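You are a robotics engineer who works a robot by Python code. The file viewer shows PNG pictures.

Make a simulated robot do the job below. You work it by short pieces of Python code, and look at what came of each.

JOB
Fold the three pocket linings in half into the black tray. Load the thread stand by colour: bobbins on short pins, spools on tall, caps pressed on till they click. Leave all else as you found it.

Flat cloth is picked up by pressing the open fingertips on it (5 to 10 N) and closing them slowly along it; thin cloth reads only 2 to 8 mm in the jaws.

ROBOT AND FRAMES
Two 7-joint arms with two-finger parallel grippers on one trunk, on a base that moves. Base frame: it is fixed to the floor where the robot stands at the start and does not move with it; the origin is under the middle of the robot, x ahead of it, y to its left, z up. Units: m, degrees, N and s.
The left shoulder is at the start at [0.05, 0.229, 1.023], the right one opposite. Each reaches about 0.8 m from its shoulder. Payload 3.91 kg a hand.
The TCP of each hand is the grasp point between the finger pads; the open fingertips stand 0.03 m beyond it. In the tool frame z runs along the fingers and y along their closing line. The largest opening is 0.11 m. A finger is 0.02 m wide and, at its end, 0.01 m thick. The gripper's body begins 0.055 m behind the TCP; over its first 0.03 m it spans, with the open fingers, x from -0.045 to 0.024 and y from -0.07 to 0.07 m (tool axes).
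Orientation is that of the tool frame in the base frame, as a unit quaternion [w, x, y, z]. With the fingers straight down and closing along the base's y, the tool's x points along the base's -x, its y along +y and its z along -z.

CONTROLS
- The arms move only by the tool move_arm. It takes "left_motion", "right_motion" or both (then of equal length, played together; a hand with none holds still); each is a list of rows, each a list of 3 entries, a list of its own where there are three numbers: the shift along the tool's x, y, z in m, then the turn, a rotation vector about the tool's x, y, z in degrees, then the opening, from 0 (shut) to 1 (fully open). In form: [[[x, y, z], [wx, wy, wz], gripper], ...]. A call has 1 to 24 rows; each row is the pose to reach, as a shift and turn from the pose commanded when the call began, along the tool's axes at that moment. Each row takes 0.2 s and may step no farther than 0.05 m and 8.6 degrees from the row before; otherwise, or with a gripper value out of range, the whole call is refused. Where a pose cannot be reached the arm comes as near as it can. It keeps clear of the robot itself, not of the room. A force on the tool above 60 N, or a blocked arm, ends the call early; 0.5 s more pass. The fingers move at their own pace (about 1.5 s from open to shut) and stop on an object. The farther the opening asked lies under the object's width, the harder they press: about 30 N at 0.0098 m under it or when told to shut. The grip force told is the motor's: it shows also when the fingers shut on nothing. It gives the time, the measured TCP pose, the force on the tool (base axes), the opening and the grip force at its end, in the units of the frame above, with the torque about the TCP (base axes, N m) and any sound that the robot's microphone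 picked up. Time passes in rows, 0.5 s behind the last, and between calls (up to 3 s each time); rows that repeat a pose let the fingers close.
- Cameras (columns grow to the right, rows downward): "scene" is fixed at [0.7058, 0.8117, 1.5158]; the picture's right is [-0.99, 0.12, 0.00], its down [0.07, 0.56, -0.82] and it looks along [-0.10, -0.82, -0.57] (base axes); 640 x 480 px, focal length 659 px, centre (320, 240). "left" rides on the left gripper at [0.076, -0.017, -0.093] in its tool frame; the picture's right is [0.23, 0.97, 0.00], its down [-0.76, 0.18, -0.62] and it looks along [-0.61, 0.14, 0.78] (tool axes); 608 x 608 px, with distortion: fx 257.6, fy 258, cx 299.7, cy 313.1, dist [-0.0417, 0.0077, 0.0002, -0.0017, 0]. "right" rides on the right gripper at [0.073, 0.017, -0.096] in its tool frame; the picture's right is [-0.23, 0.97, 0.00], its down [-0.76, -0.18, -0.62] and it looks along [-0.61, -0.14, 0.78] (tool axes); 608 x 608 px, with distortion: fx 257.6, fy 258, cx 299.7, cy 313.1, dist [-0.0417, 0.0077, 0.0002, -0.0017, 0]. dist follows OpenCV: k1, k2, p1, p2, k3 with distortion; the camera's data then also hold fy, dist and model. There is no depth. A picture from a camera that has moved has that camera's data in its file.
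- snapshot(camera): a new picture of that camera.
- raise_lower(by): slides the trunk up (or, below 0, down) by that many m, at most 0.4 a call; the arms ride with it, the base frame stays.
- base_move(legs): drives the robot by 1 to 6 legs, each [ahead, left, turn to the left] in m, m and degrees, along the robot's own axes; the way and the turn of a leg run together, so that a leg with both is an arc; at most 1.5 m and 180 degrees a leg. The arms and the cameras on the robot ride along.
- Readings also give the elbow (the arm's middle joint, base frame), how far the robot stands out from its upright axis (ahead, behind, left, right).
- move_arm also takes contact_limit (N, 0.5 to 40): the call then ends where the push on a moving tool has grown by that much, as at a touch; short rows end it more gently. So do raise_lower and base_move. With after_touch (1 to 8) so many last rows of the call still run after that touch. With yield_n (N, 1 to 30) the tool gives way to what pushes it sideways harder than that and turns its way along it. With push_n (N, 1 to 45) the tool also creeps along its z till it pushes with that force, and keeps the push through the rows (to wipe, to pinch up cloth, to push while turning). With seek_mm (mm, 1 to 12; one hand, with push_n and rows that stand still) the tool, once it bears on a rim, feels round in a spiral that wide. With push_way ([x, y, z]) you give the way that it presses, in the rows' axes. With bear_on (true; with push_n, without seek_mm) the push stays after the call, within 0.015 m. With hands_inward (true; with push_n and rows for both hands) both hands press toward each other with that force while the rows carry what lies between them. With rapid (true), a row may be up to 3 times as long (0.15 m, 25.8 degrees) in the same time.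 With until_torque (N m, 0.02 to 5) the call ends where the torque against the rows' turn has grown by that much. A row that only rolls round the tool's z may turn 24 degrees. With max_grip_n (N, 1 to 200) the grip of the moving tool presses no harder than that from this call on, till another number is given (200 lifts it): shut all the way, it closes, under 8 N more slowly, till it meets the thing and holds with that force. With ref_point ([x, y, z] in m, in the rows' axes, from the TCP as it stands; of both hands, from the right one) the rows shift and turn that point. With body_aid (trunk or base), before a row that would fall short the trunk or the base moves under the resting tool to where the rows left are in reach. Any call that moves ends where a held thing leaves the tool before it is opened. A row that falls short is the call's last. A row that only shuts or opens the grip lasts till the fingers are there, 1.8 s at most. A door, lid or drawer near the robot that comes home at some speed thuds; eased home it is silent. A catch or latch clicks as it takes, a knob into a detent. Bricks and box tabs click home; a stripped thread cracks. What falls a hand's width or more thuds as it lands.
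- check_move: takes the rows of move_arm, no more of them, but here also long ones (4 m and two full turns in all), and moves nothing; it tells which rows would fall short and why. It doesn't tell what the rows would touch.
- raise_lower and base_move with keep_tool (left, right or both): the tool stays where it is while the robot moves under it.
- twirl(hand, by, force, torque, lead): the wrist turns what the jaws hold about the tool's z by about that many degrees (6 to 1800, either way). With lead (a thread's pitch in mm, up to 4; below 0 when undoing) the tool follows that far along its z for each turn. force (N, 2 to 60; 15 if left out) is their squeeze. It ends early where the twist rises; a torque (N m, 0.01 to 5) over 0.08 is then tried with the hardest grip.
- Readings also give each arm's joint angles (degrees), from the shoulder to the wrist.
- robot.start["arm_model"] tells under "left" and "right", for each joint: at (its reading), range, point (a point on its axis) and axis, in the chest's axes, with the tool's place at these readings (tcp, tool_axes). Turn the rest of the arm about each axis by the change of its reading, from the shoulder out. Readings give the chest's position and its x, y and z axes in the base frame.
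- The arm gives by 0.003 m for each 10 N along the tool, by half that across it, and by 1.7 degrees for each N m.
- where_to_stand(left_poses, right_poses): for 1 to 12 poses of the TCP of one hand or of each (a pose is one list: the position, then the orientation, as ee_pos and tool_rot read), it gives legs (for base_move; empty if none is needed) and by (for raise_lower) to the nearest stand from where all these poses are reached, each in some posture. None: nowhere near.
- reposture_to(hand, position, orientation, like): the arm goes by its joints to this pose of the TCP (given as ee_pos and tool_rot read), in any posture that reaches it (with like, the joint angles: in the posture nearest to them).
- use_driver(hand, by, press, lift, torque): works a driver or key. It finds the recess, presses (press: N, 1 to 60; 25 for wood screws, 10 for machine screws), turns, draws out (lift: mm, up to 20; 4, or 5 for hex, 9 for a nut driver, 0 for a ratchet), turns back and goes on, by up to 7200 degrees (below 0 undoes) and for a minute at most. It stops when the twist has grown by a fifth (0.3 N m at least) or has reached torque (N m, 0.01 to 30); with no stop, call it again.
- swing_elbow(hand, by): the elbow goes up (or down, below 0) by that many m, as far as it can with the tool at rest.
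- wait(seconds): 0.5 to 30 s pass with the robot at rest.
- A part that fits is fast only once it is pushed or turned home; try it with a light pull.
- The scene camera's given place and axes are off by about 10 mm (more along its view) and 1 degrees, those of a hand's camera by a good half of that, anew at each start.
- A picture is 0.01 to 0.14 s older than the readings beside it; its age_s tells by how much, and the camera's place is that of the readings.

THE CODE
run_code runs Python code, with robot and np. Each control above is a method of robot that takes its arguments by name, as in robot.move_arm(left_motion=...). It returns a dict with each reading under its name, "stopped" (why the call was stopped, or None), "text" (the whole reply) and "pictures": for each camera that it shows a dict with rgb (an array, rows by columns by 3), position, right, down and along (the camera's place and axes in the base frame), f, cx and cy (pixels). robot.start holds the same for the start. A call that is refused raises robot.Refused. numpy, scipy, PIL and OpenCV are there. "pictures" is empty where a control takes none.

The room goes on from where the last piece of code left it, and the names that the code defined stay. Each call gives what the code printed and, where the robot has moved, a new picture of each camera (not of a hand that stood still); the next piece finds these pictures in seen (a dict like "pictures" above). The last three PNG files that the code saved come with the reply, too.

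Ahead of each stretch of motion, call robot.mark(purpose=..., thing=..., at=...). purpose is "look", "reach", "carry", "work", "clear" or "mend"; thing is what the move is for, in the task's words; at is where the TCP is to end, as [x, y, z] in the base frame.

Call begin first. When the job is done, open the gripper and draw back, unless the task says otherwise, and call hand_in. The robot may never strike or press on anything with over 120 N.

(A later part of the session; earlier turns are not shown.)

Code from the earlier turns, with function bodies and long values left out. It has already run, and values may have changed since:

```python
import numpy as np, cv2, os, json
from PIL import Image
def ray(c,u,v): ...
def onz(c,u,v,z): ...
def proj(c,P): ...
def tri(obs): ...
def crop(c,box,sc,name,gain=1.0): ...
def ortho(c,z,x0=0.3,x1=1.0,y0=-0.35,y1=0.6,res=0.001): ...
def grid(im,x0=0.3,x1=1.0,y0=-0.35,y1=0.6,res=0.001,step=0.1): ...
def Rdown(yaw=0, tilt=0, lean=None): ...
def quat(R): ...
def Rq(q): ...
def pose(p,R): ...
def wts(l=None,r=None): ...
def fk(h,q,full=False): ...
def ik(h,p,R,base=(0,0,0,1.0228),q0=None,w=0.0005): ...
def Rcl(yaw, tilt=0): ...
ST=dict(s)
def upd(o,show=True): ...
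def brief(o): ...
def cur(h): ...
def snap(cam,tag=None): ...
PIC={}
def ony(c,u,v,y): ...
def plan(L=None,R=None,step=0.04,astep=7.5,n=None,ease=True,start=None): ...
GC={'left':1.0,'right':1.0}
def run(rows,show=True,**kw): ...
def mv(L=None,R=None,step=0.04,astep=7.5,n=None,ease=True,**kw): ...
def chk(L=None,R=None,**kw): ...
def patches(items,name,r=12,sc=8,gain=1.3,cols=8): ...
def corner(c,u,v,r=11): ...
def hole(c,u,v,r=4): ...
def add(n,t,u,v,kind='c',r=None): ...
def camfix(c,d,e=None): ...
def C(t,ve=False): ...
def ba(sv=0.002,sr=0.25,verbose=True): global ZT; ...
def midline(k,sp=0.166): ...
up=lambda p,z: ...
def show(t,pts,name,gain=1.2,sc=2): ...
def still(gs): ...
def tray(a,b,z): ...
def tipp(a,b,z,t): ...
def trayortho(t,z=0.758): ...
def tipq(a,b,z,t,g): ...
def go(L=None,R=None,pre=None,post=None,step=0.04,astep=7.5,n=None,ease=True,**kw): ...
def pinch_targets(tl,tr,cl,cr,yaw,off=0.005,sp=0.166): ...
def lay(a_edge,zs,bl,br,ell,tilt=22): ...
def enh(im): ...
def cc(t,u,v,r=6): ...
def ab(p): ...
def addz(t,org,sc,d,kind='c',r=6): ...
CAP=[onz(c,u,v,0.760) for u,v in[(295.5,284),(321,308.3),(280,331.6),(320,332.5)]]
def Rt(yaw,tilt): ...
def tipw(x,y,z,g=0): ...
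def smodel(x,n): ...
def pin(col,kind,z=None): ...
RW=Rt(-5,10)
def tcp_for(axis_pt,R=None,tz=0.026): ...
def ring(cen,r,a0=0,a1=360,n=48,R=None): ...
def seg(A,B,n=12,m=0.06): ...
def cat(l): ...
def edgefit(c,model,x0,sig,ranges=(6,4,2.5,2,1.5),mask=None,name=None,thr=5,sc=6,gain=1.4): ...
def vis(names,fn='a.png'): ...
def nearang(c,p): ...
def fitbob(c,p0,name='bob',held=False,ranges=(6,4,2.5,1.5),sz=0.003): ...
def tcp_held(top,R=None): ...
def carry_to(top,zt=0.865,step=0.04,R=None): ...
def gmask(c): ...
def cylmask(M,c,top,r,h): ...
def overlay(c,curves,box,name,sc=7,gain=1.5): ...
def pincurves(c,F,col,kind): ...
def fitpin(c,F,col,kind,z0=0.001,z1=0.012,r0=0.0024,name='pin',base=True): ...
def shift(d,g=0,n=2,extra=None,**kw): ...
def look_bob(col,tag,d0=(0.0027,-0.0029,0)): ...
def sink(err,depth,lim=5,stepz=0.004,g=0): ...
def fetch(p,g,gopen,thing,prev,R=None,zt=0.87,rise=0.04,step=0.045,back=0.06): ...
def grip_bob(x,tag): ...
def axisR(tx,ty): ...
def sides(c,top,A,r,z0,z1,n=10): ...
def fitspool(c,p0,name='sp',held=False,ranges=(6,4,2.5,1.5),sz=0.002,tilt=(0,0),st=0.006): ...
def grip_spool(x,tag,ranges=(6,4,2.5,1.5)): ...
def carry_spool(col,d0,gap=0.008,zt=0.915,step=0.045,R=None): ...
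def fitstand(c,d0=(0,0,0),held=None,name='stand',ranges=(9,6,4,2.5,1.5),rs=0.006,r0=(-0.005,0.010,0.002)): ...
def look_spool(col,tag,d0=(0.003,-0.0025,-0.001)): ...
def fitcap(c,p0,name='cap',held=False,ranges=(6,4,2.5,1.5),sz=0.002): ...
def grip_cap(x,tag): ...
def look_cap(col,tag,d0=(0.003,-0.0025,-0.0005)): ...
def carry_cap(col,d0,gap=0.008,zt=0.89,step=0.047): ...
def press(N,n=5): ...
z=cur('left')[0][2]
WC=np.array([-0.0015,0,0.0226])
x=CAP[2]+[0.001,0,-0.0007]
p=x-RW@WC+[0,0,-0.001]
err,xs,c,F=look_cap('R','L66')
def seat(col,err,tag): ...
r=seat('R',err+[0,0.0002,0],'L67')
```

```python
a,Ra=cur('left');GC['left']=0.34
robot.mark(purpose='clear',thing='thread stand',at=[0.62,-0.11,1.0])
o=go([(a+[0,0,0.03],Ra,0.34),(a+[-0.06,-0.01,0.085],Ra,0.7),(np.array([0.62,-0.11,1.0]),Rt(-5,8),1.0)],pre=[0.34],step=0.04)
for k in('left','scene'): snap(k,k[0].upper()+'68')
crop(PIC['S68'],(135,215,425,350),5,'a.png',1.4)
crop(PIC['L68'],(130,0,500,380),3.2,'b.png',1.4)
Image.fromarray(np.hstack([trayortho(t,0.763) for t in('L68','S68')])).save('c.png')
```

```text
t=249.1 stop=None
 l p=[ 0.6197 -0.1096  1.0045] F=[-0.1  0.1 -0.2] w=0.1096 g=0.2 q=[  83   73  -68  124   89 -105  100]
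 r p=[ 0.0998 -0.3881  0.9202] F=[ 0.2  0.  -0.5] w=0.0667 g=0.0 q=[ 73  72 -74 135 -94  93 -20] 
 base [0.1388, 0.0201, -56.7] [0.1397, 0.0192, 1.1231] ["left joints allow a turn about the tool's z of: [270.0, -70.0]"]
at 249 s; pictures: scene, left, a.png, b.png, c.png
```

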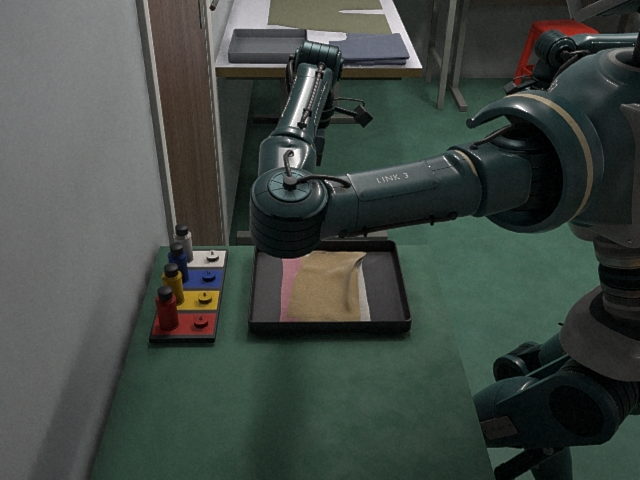

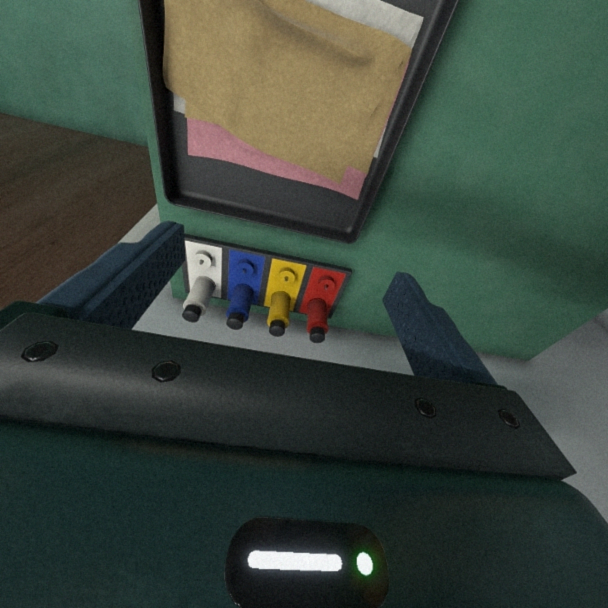

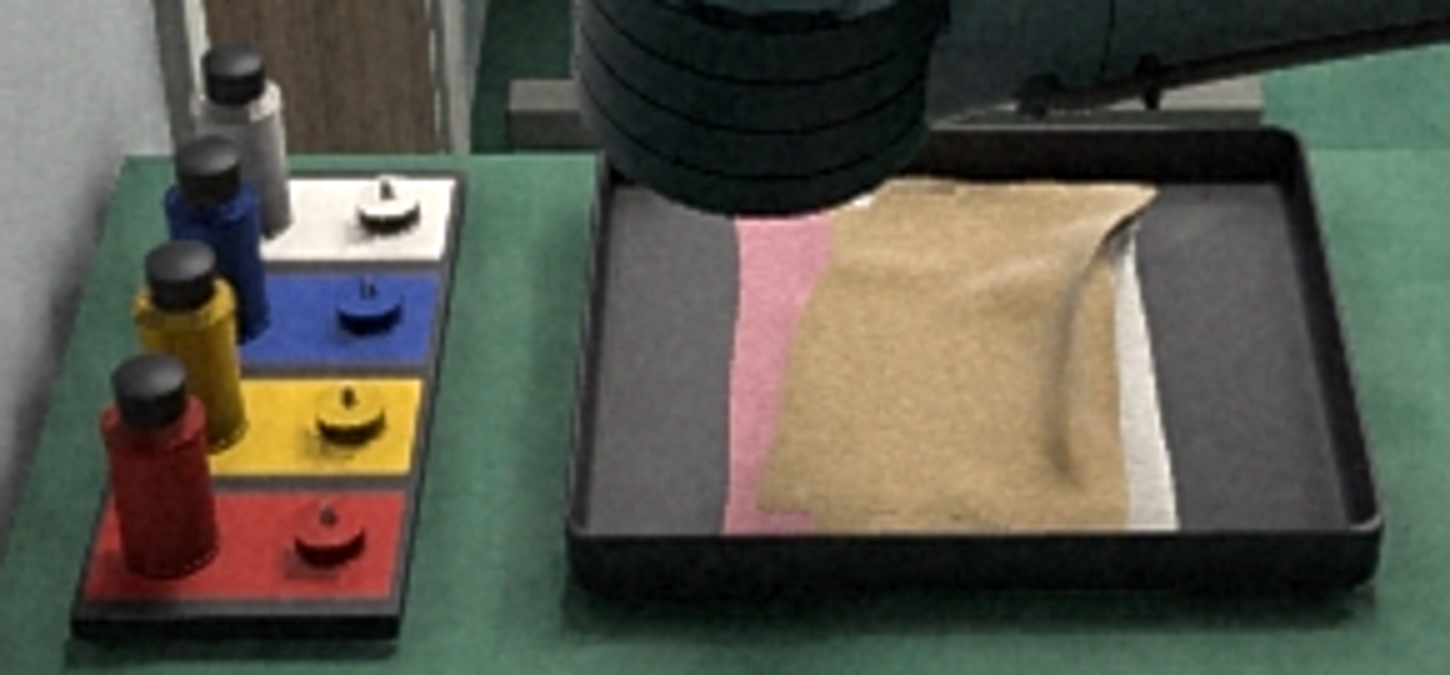

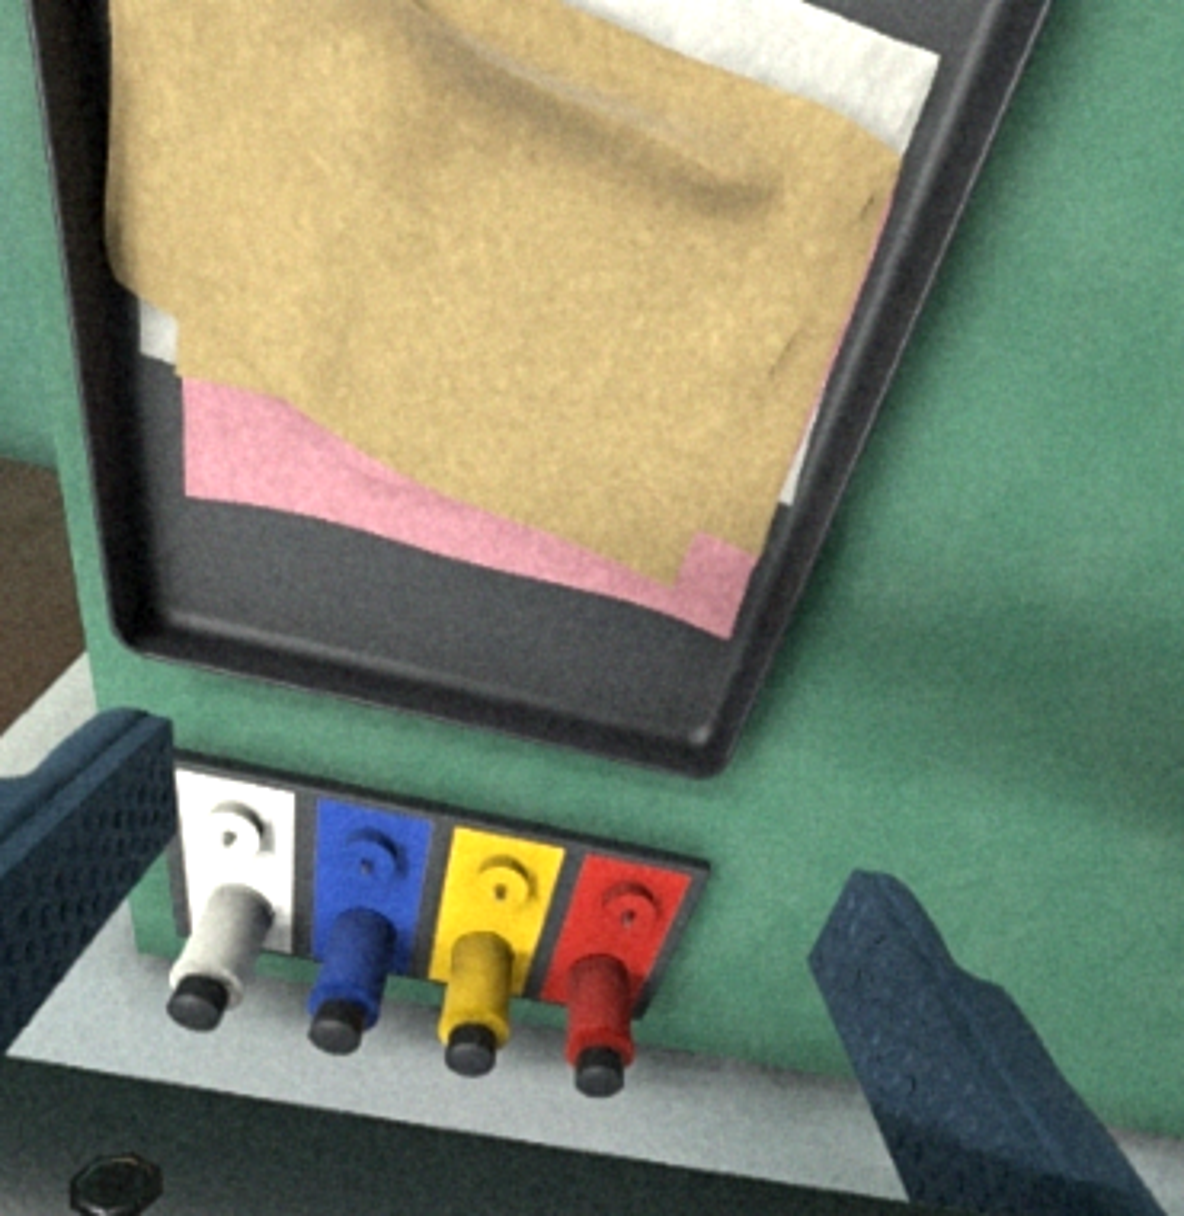

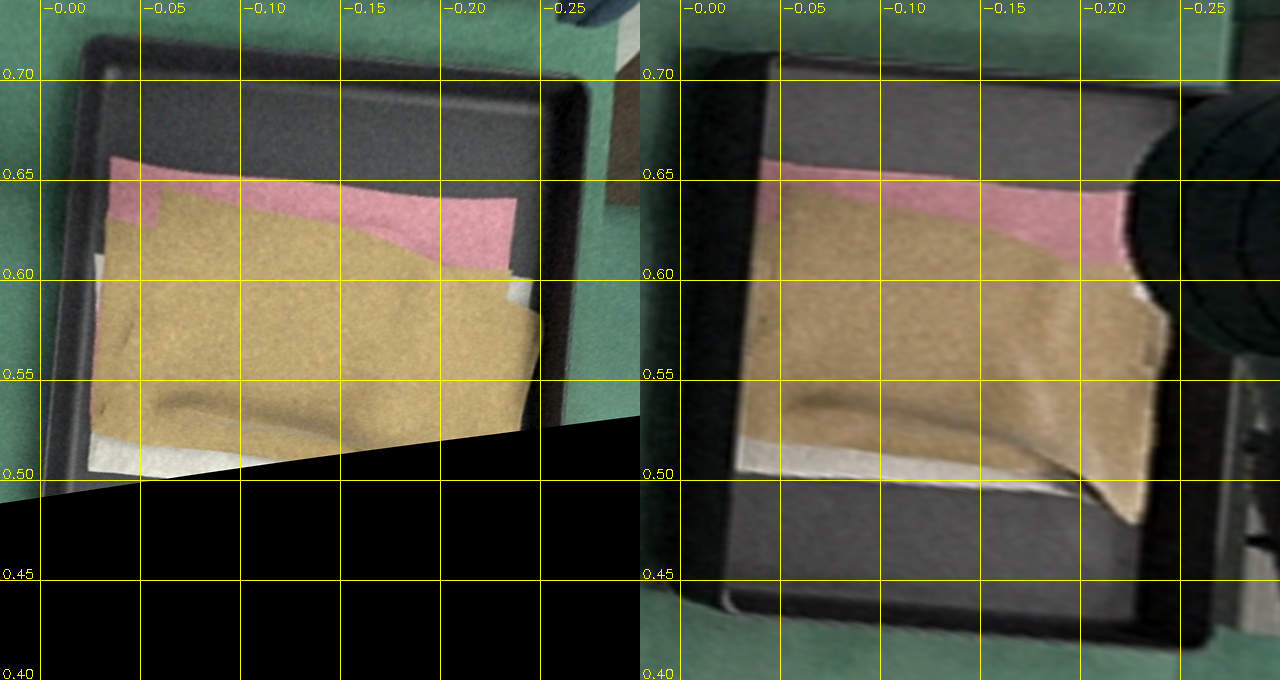

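```python
items=[]
def zz(X,Y): return (130+(X+0.5)/3.2-0.5,(Y+0.5)/3.2-0.5)
for name,obs in {'top L':[('L68',*zz(676,587)),('R23',408,3),('S68',286.5,316.3)],'bot L':[('L68',*zz(757,557))],'top R':[('L68',*zz(118,282)),('S68',311,251.5)],'bot R':[('L68',*zz(176,376)),('S23',302,256)]}.items():
    ob=[(C(t),u,v) for t,u,v in obs];items+=[(name+t,PIC[t],u,v) for t,u,v in obs]
    print(name,[ab(onz(*o,0.762)) for o in ob],tri(ob) if len(ob)>1 else '')
patches(items,'a.png',r=14,sc=7,gain=1.3)
```

```text
top L [array([0.0744, 0.0782, 0.762 ]), array([0.0738, 0.0783, 0.762 ]), array([0.0742, 0.0843, 0.762 ])] (array([ 0.6474, -0.059 ,  0.7577]), [0.000601276575572285, 0.000190152560615839, 0.0007485236660746273])
bot L [array([0.0574, 0.1034, 0.762 ])] 
top R [array([ 0.0272, -0.1167,  0.762 ]), array([ 0.0283, -0.1085,  0.762 ])] (array([ 0.5841, -0.2534,  0.7539]), [0.00022540875776132208, 0.00022540875776143752])
bot R [array([ 0.0483, -0.1009,  0.762 ]), array([ 0.0462, -0.0935,  0.762 ])] (array([ 0.6051, -0.2375,  0.7564]), [0.0017781519798278859, 0.001778151979828109])
at 249 s; pictures: a.png
```

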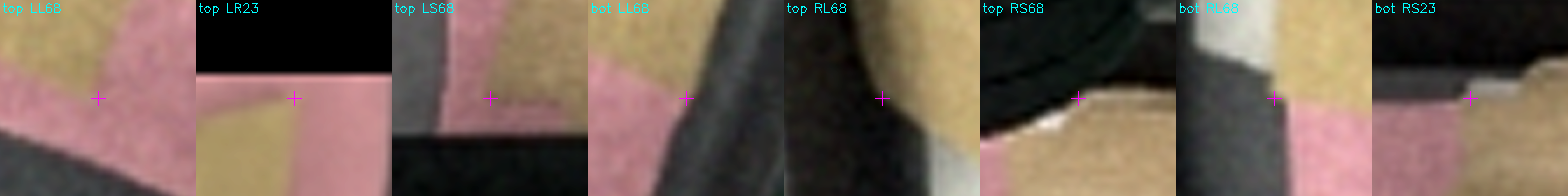

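```python
tipc=np.array([0.01,0,0.03])
cp=np.array([0.629,-0.088,0.772]);p=cp-RW@tipc
robot.mark(purpose='mend',thing='tan pocket lining',at=[float(p[0]),float(p[1])+0.02,float(p[2])-0.012])
o=go([(p+[0,0,0.05],RW,0.02),(p,RW,0.02)],step=0.03)
snap('left','L69')
o=shift([0,0,-0.002],0.02,1,[[0,0,-0.002*k] for k in range(2,10)],contact_limit=1.2)
c=C(snap('left','L70'));print('corner at',c['tcp']+c['R']@tipc)
crop(PIC['L70'],(150,150,480,380),3.5,'a.png',1.4)
```

```text
t=251.1 stop=None
 l p=[ 0.6328 -0.088   0.8022] F=[-0.5  0.   0.1] w=0.0031 g=0.1 q=[ 58  76 -82 121  61 -77 101]
 r p=[ 0.0998 -0.3882  0.9203] F=[ 0.2 -0.1 -0.3] w=0.0667 g=0.0 q=[ 73  72 -74 135 -94  93 -20] 
 base [0.1388, 0.0201, -56.7] [0.1398, 0.0192, 1.1234] ["left joints allow a turn about the tool's z of: [270.0, -70.0]"]
t=253.2 stop=stopped in row 8 (left hand): the force on the tool changed by as much as was asked; the commanded pose now lies on the row's line, as far along as the tool got
 l p=[ 0.6324 -0.0879  0.7906] F=[ 0.6 -0.2 -0.2] w=0.0020 g=0.0 q=[ 57  75 -82 120  60 -75 102]
 r p=[ 0.0997 -0.3885  0.9205] F=[ 0.1  0.1 -0.5] w=0.0667 g=0.1 q=[ 73  72 -74 135 -94  93 -20] 
 base [0.1388, 0.0201, -56.7] [0.1398, 0.0193, 1.1234] ["left joints allow a turn about the tool's z of: [270.0, -70.0]", "stopped in row 8 (left hand): the force on the tool changed by as much as was asked; the commanded pose now lies on the row's line, as far along as the tool got"]
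corner at [ 0.6276 -0.0874  0.7593]
at 253 s; pictures: scene, left, a.png
```

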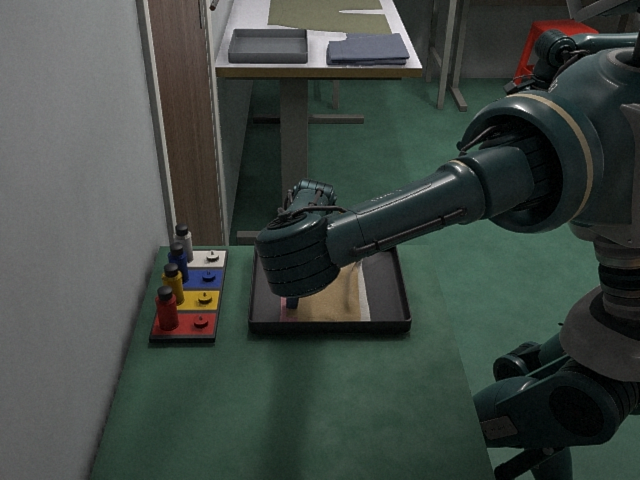

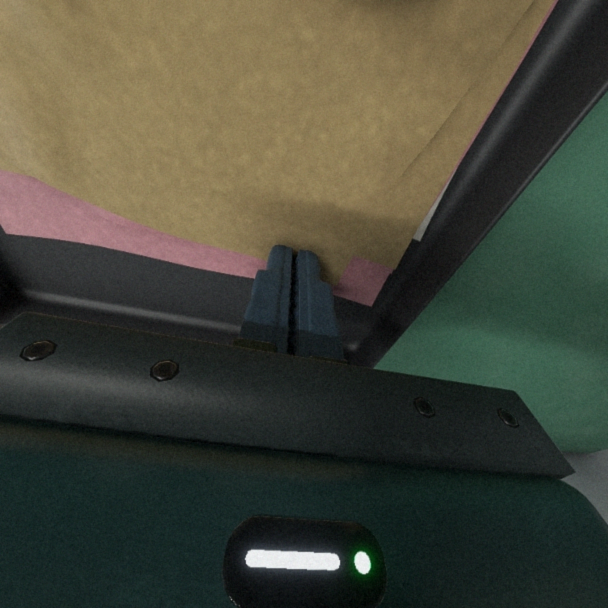

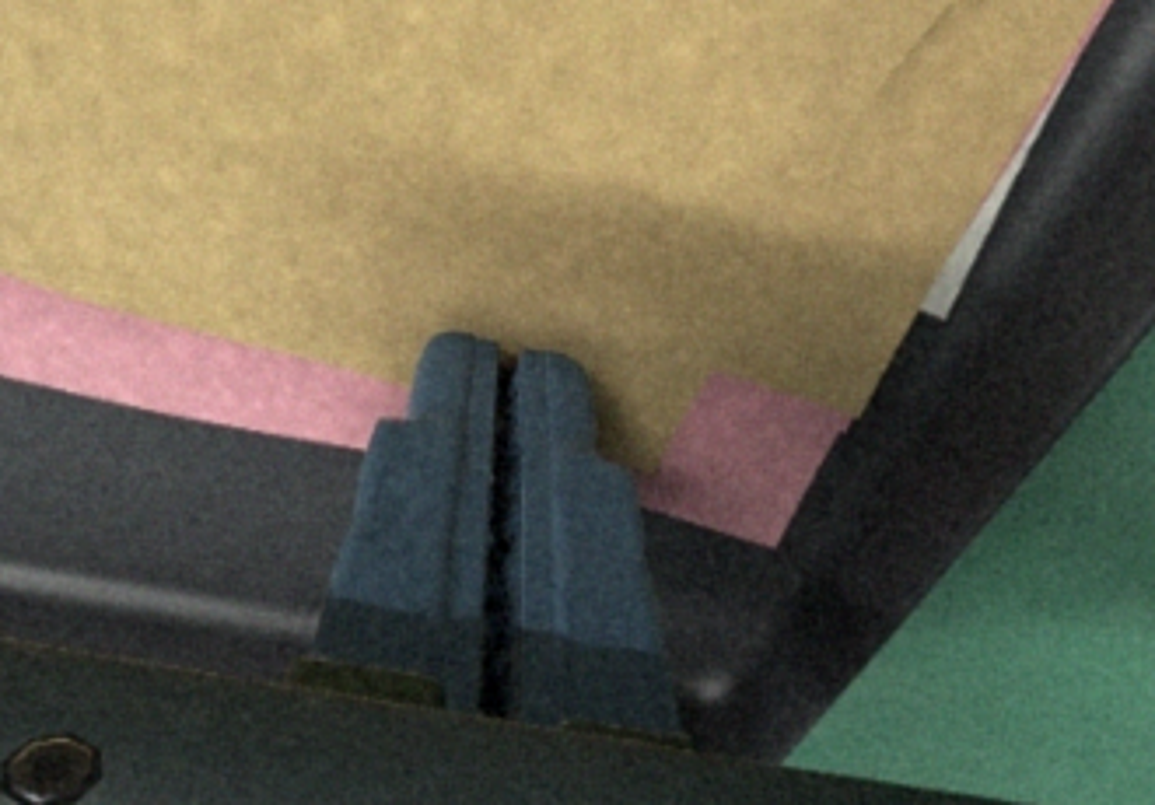

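```python
import inspect
print(cur('left'))
snap('left','L71'); snap('scene','S71')
crop(PIC['L71'],(230,180,470,400),4,'a.png',1.0)
crop(PIC['S71'],(300,150,520,330),4,'b.png',1.0)
```

```text
(array([ 0.6324, -0.0879,  0.7906]), array([[-0.9824,  0.0839,  0.167 ],
       [ 0.0833,  0.9965, -0.011 ],
       [-0.1674,  0.0031, -0.9859]]))
at 253 s; pictures: a.png, b.png
```

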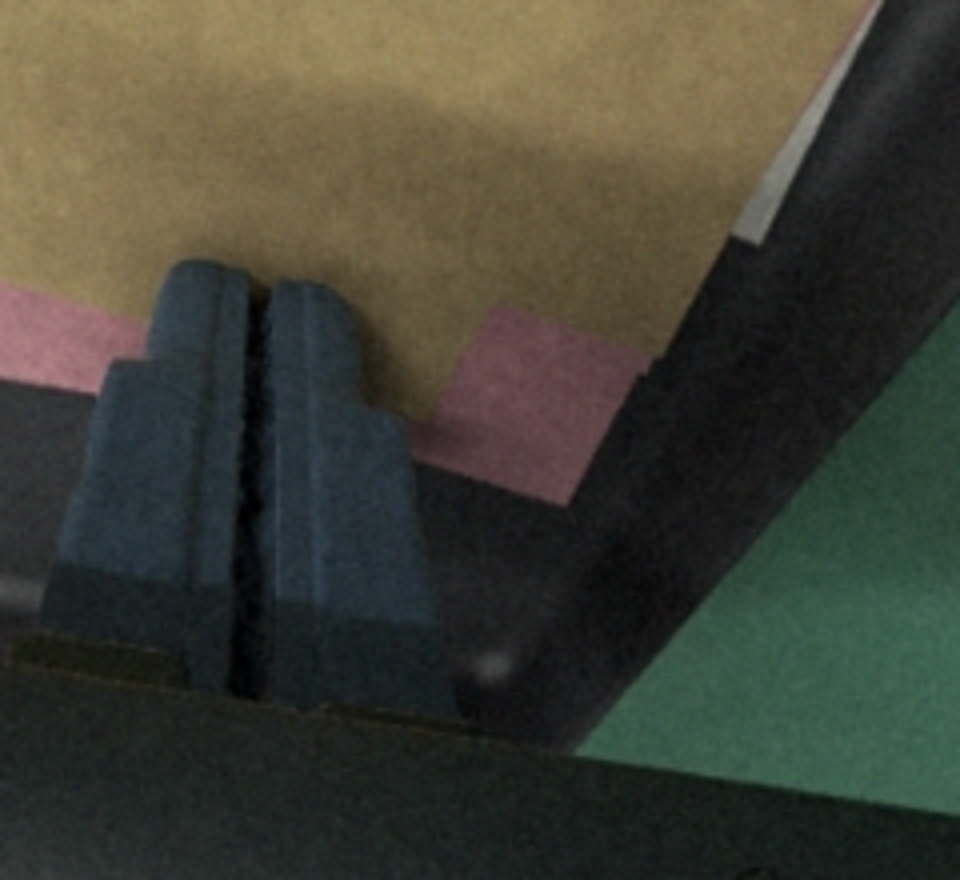

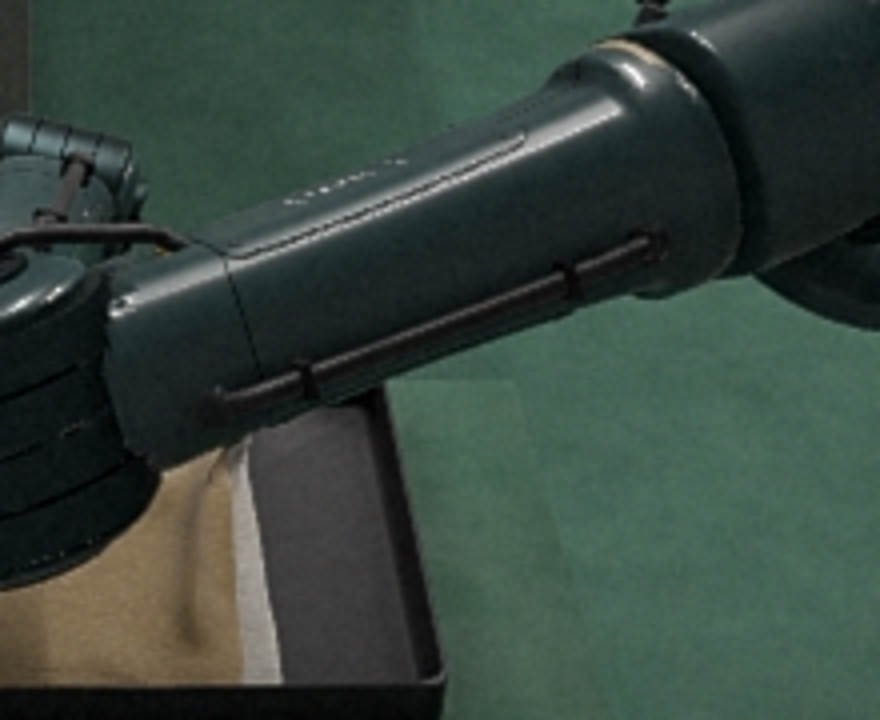

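```python
robot.mark(purpose='mend',thing='tan pocket lining',at=[0.625,-0.069,0.790])
_,R=cur('left')
ds=[(0,0,-0.0008),(-0.0012,0.0033,-0.0008),(-0.0024,0.0066,-0.0008),(-0.0036,0.01,-0.0008)]
rows=dict(left_motion=[[[round(float(v),5) for v in R.T@np.array(e)],[0,0,0],0.02] for e in ds])
o=run(rows)
snap('left','L72')
crop(PIC['L72'],(230,180,470,400),4,'a.png',1.0)
```

```text
t=254.4 stop=None
 l p=[ 0.6289 -0.078   0.7898] F=[ 0.3 -0.4 -0.3] w=0.0020 g=0.0 q=[ 56  76 -83 122  59 -74 102]
 r p=[ 0.0997 -0.3885  0.9205] F=[ 0.2  0.  -0.3] w=0.0667 g=0.0 q=[ 73  72 -74 135 -94  93 -20] 
 base [0.1388, 0.0201, -56.7] [0.1398, 0.0193, 1.1234] ["left joints allow a turn about the tool's z of: [270.0, -70.0]"]
at 254 s; pictures: scene, left, a.png
```

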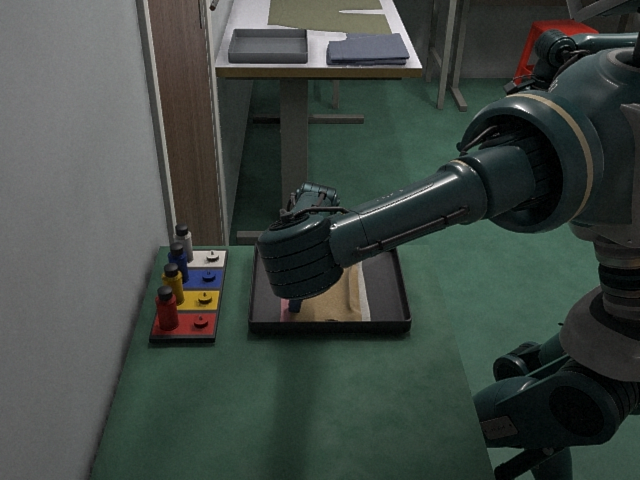

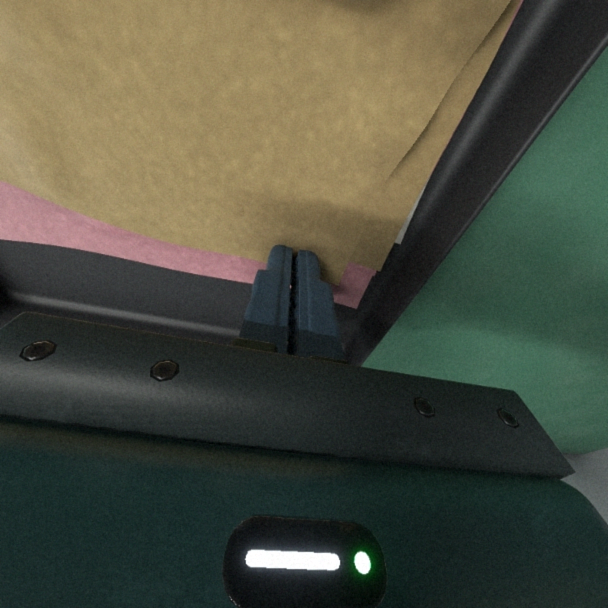

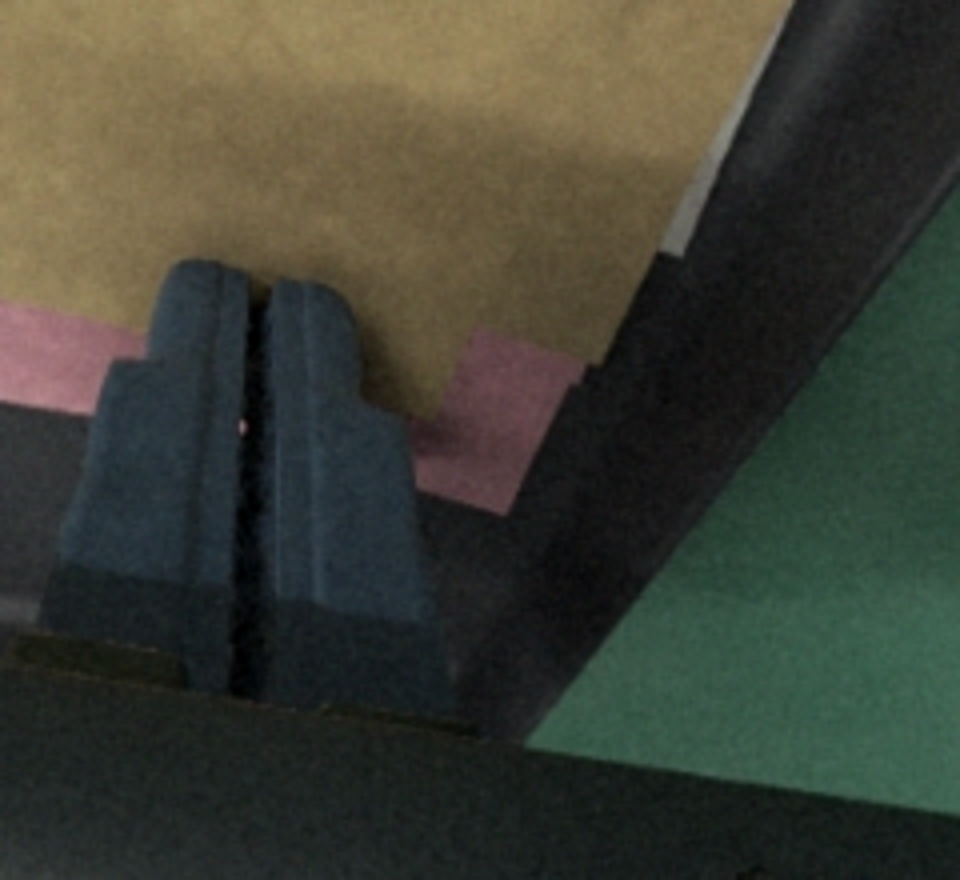

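```python
o=shift([-0.0045,0.0115,0],0.02,3)
snap('left','L73')
crop(PIC['L73'],(230,180,470,400),4,'a.png',1.0)
```

```text
t=255.3 stop=None
 l p=[ 0.625  -0.0668  0.7899] F=[0.6 0.  0.2] w=0.0020 g=0.0 q=[ 55  78 -83 124  59 -74 103]
 r p=[ 0.0997 -0.3884  0.9206] F=[ 0.1  0.1 -0.2] w=0.0667 g=0.1 q=[ 73  72 -74 135 -94  93 -20] 
 base [0.1388, 0.0201, -56.7] [0.1397, 0.0193, 1.1234] ["left joints allow a turn about the tool's z of: [270.0, -70.0]"]
at 255 s; pictures: scene, left, a.png
```

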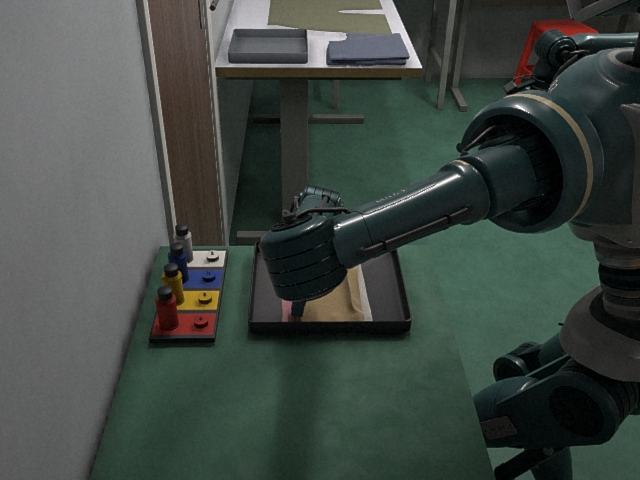

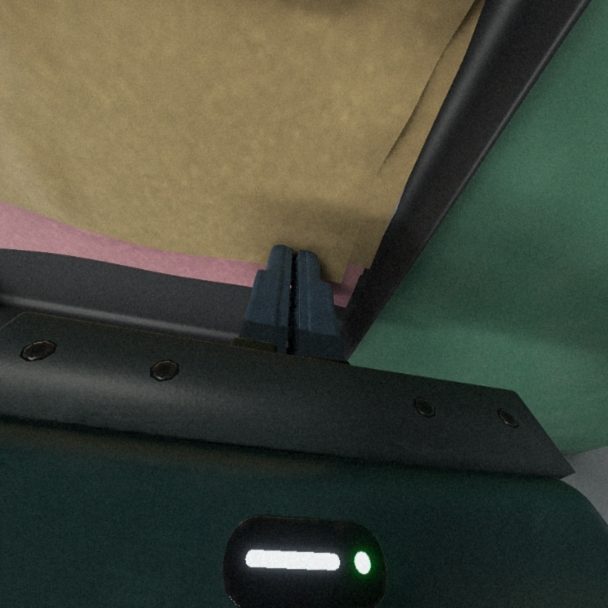

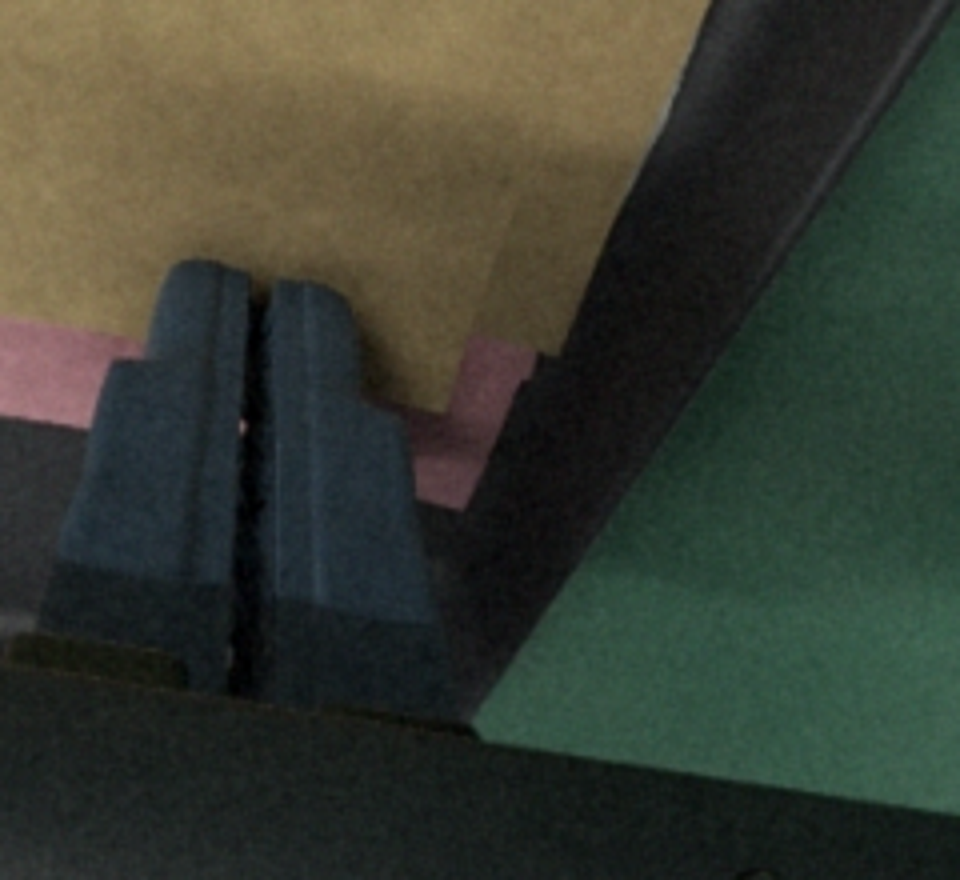

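```python
def px(u,v): return (230+u/4,180+v/4)
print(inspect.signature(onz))
for t,pts in dict(L71=[(432,420),(662,357),(567,504)],L72=[(436,418),(600,365),(505,516)],L73=[(445,412),(557,355),(462,510)]).items():
    print(t,[np.round(onz(C(t),px(*p),0.760),4)[:2] for p in pts])
```

```text
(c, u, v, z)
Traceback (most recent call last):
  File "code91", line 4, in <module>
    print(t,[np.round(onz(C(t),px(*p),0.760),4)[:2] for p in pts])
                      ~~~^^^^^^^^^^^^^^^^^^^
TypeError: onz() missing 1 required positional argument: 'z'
at 255 s; pictures: none, as the robot has not moved
```

```python
for t,pts in dict(L71=[(432,420),(662,357),(567,504)],L72=[(436,418),(600,365),(505,516)],L73=[(445,412),(557,355),(462,510)]).items():
    print(t,[np.round(onz(C(t),*px(*p),0.760),4)[:2] for p in pts])
```

```text
L71 [array([ 0.6475, -0.061 ]), array([ 0.6315, -0.0338]), array([ 0.6602, -0.0367])]
L72 [array([ 0.6427, -0.0508]), array([ 0.63  , -0.0318]), array([ 0.66  , -0.0355])]
L73 [array([ 0.6374, -0.0384]), array([ 0.6254, -0.0265]), array([ 0.6559, -0.0309])]
at 255 s; pictures: none, as the robot has not moved
```

```python
robot.mark(purpose='clear',thing='tan pocket lining',at=[0.62,-0.11,1.0])
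p,R=cur('left')
o=go(L=[(p+np.array([0,0,0.05]),RW,0.02),(np.array([0.62,-0.11,1.0]),Rt(-5,8),1.0)])
snap('left','L74'); snap('scene','S74')
Image.fromarray(trayortho('L74',0.763)).save('a.png') if isinstance(trayortho('L74',0.763),np.ndarray) else trayortho('L74',0.763).save('a.png')
crop(PIC['S74'],(230,220,430,350),5,'b.png',1.2)
```

```text
t=257.2 stop=None
 l p=[ 0.6195 -0.1093  0.9999] F=[ 0.5 -0.2 -0.5] w=0.1096 g=0.1 q=[  79   73  -64  124   88 -106  100]
 r p=[ 0.0999 -0.3885  0.9205] F=[ 0.1  0.  -0.4] w=0.0667 g=0.0 q=[ 73  72 -74 135 -94  93 -20] 
 base [0.1388, 0.0201, -56.7] [0.1397, 0.0193, 1.124] ["left joints allow a turn about the tool's z of: [270.0, -70.0]"]
at 257 s; pictures: scene, left, a.png, b.png
```

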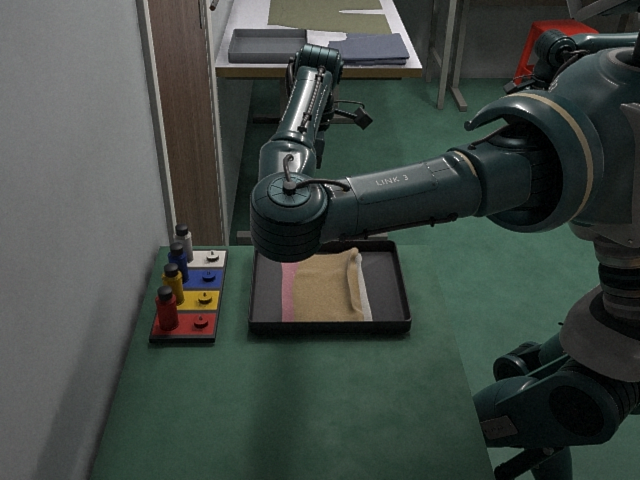

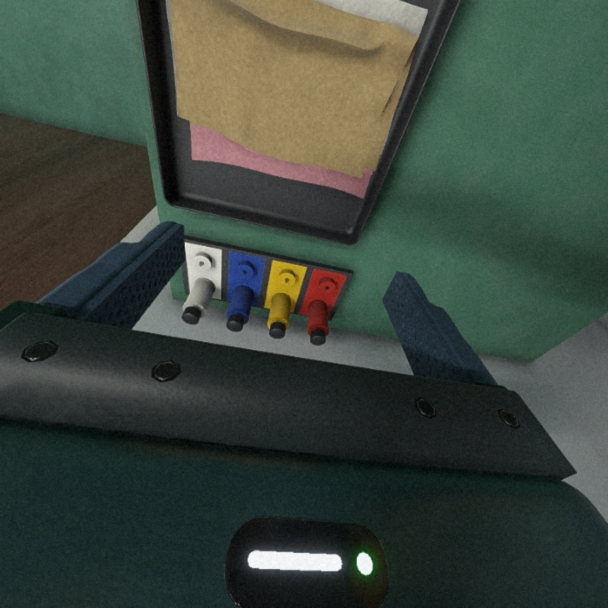

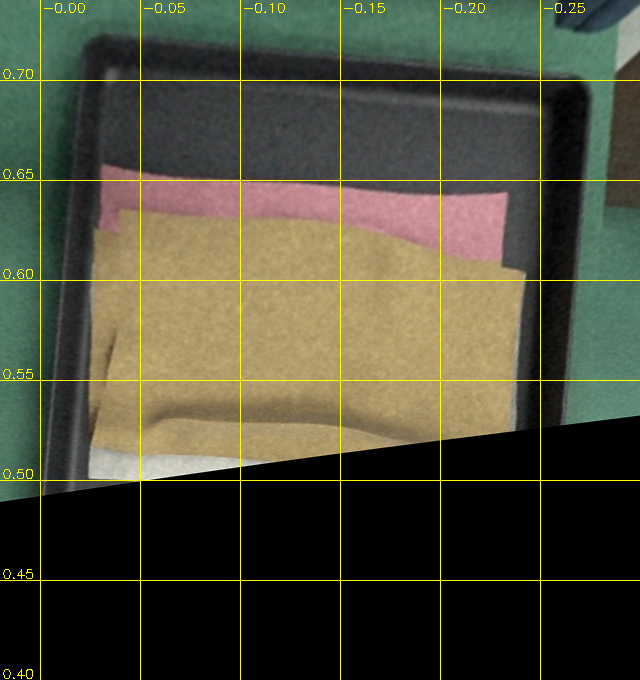

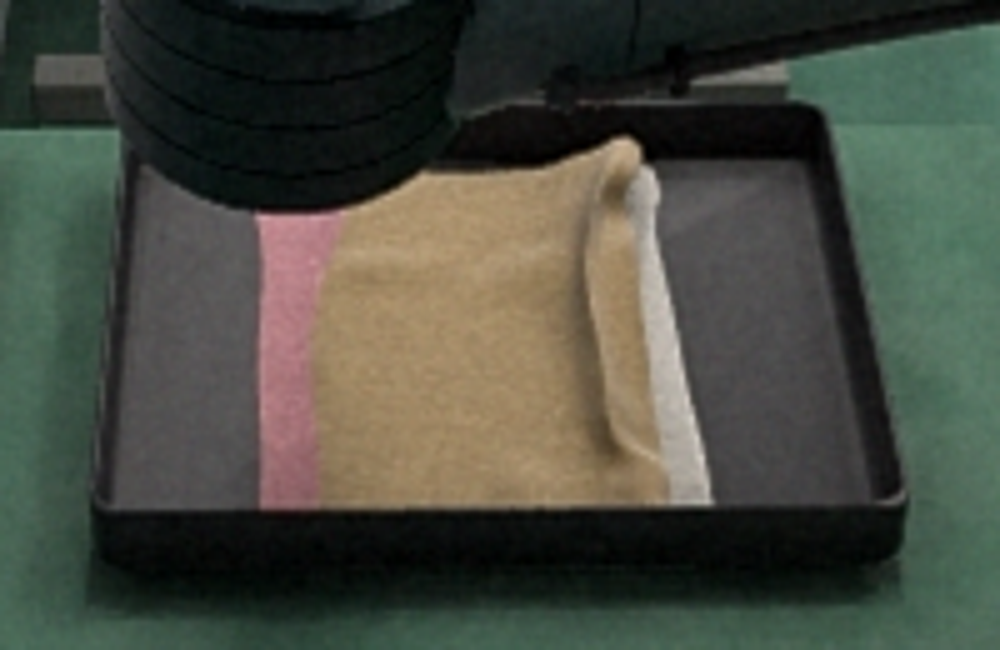

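```python
print([k for k in PIC if k[0]=='S'][-10:], [k for k in PIC if k[0]!='S'][-16:])
ks=[k for k in PIC if k[0]=='S'][-6:]
ims=[]
for k in ks:
    im=Image.fromarray(np.clip(PIC[k]['rgb'].astype(float)*1.2,0,255).astype(np.uint8)).crop((270,230,390,330)).resize((480,400),Image.BICUBIC); ims.append(im)
W=Image.new('RGB',(480*3,800))
for i,im in enumerate(ims): W.paste(im,((i%3)*480,(i//3)*400))
W.save('a.png')
crop(PIC['L74'],(140,0,460,230),3.5,'b.png',1.1)
snap('right','R74'); crop(PIC['R74'],(0,0,608,608),1.5,'c.png',1.1)
```

```text
['S18', 'S19', 'S20', 'S21', 'S22', 'S23', 'S24', 'S68', 'S71', 'S74'] ['L61', 'L62a', 'L62', 'L63', 'L64', 'L65a', 'L65', 'L66', 'L67', 'L68', 'L69', 'L70', 'L71', 'L72', 'L73', 'L74']
at 257 s; pictures: a.png, b.png, c.png
```

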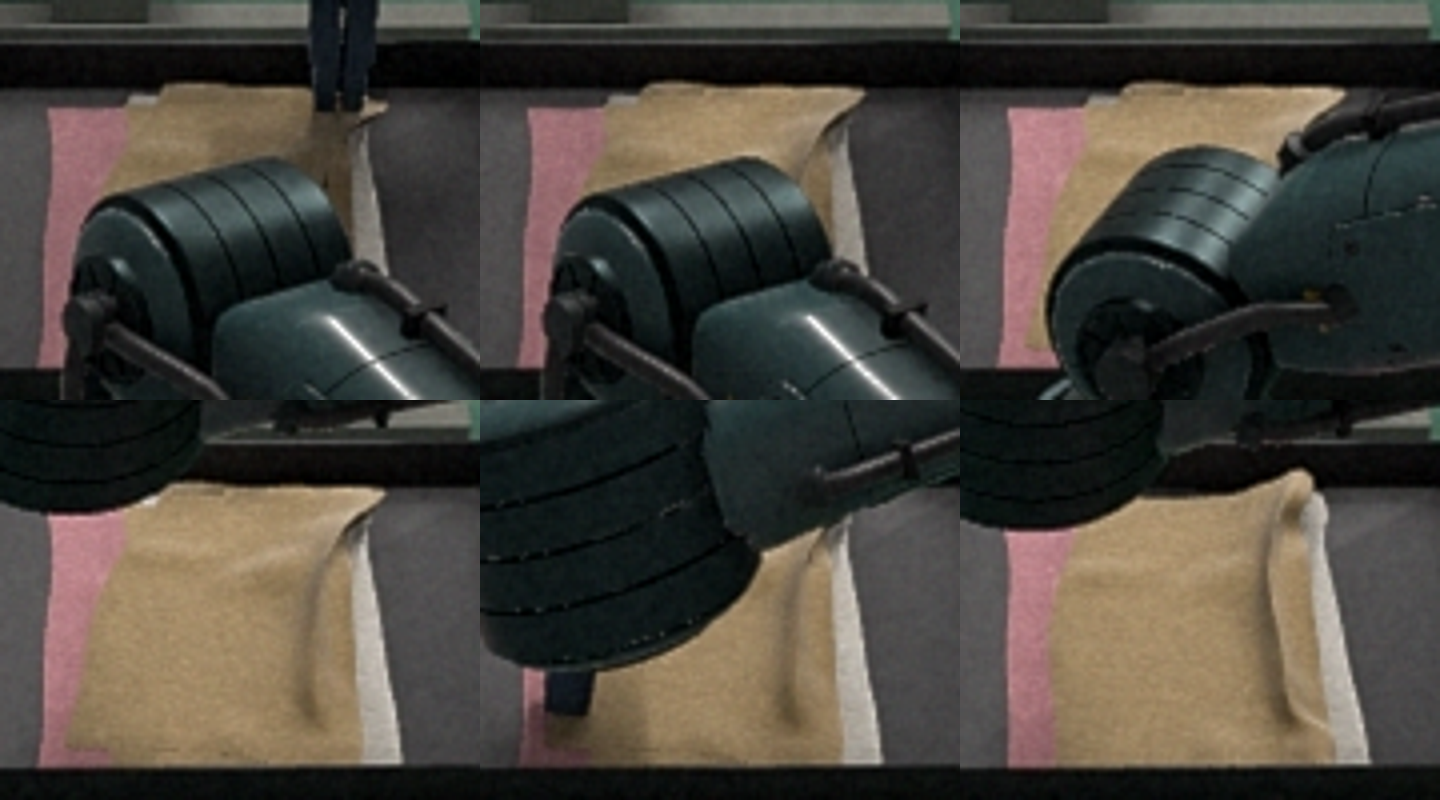

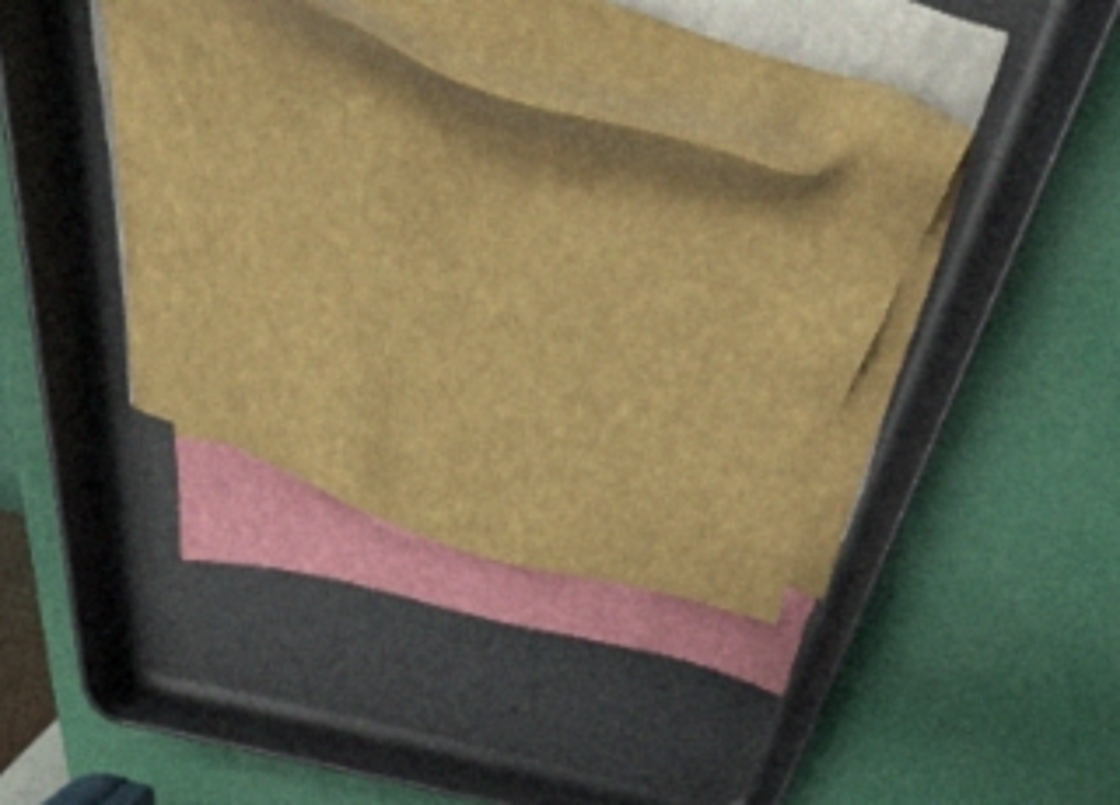

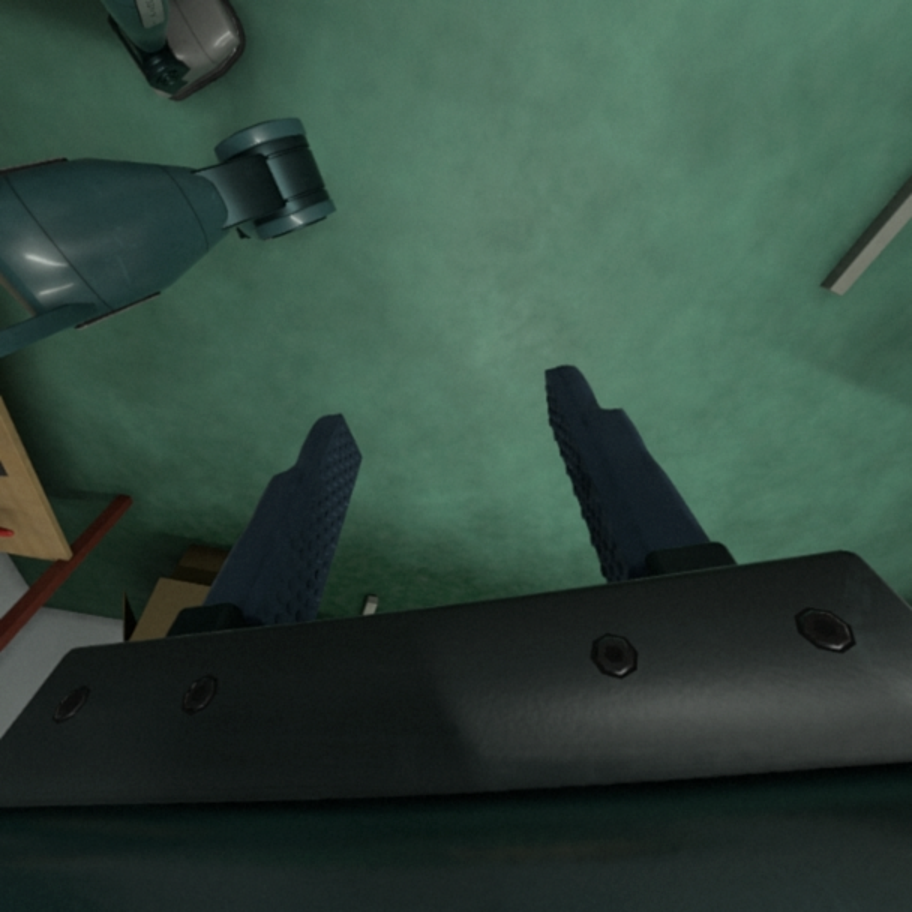

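```python
crop(PIC['S74'],(320,235,390,330),12,'a.png',1.3)
crop(PIC['L74'],(200,0,440,100),6,'b.png',1.2)
```

```text
at 257 s; pictures: a.png, b.png
```

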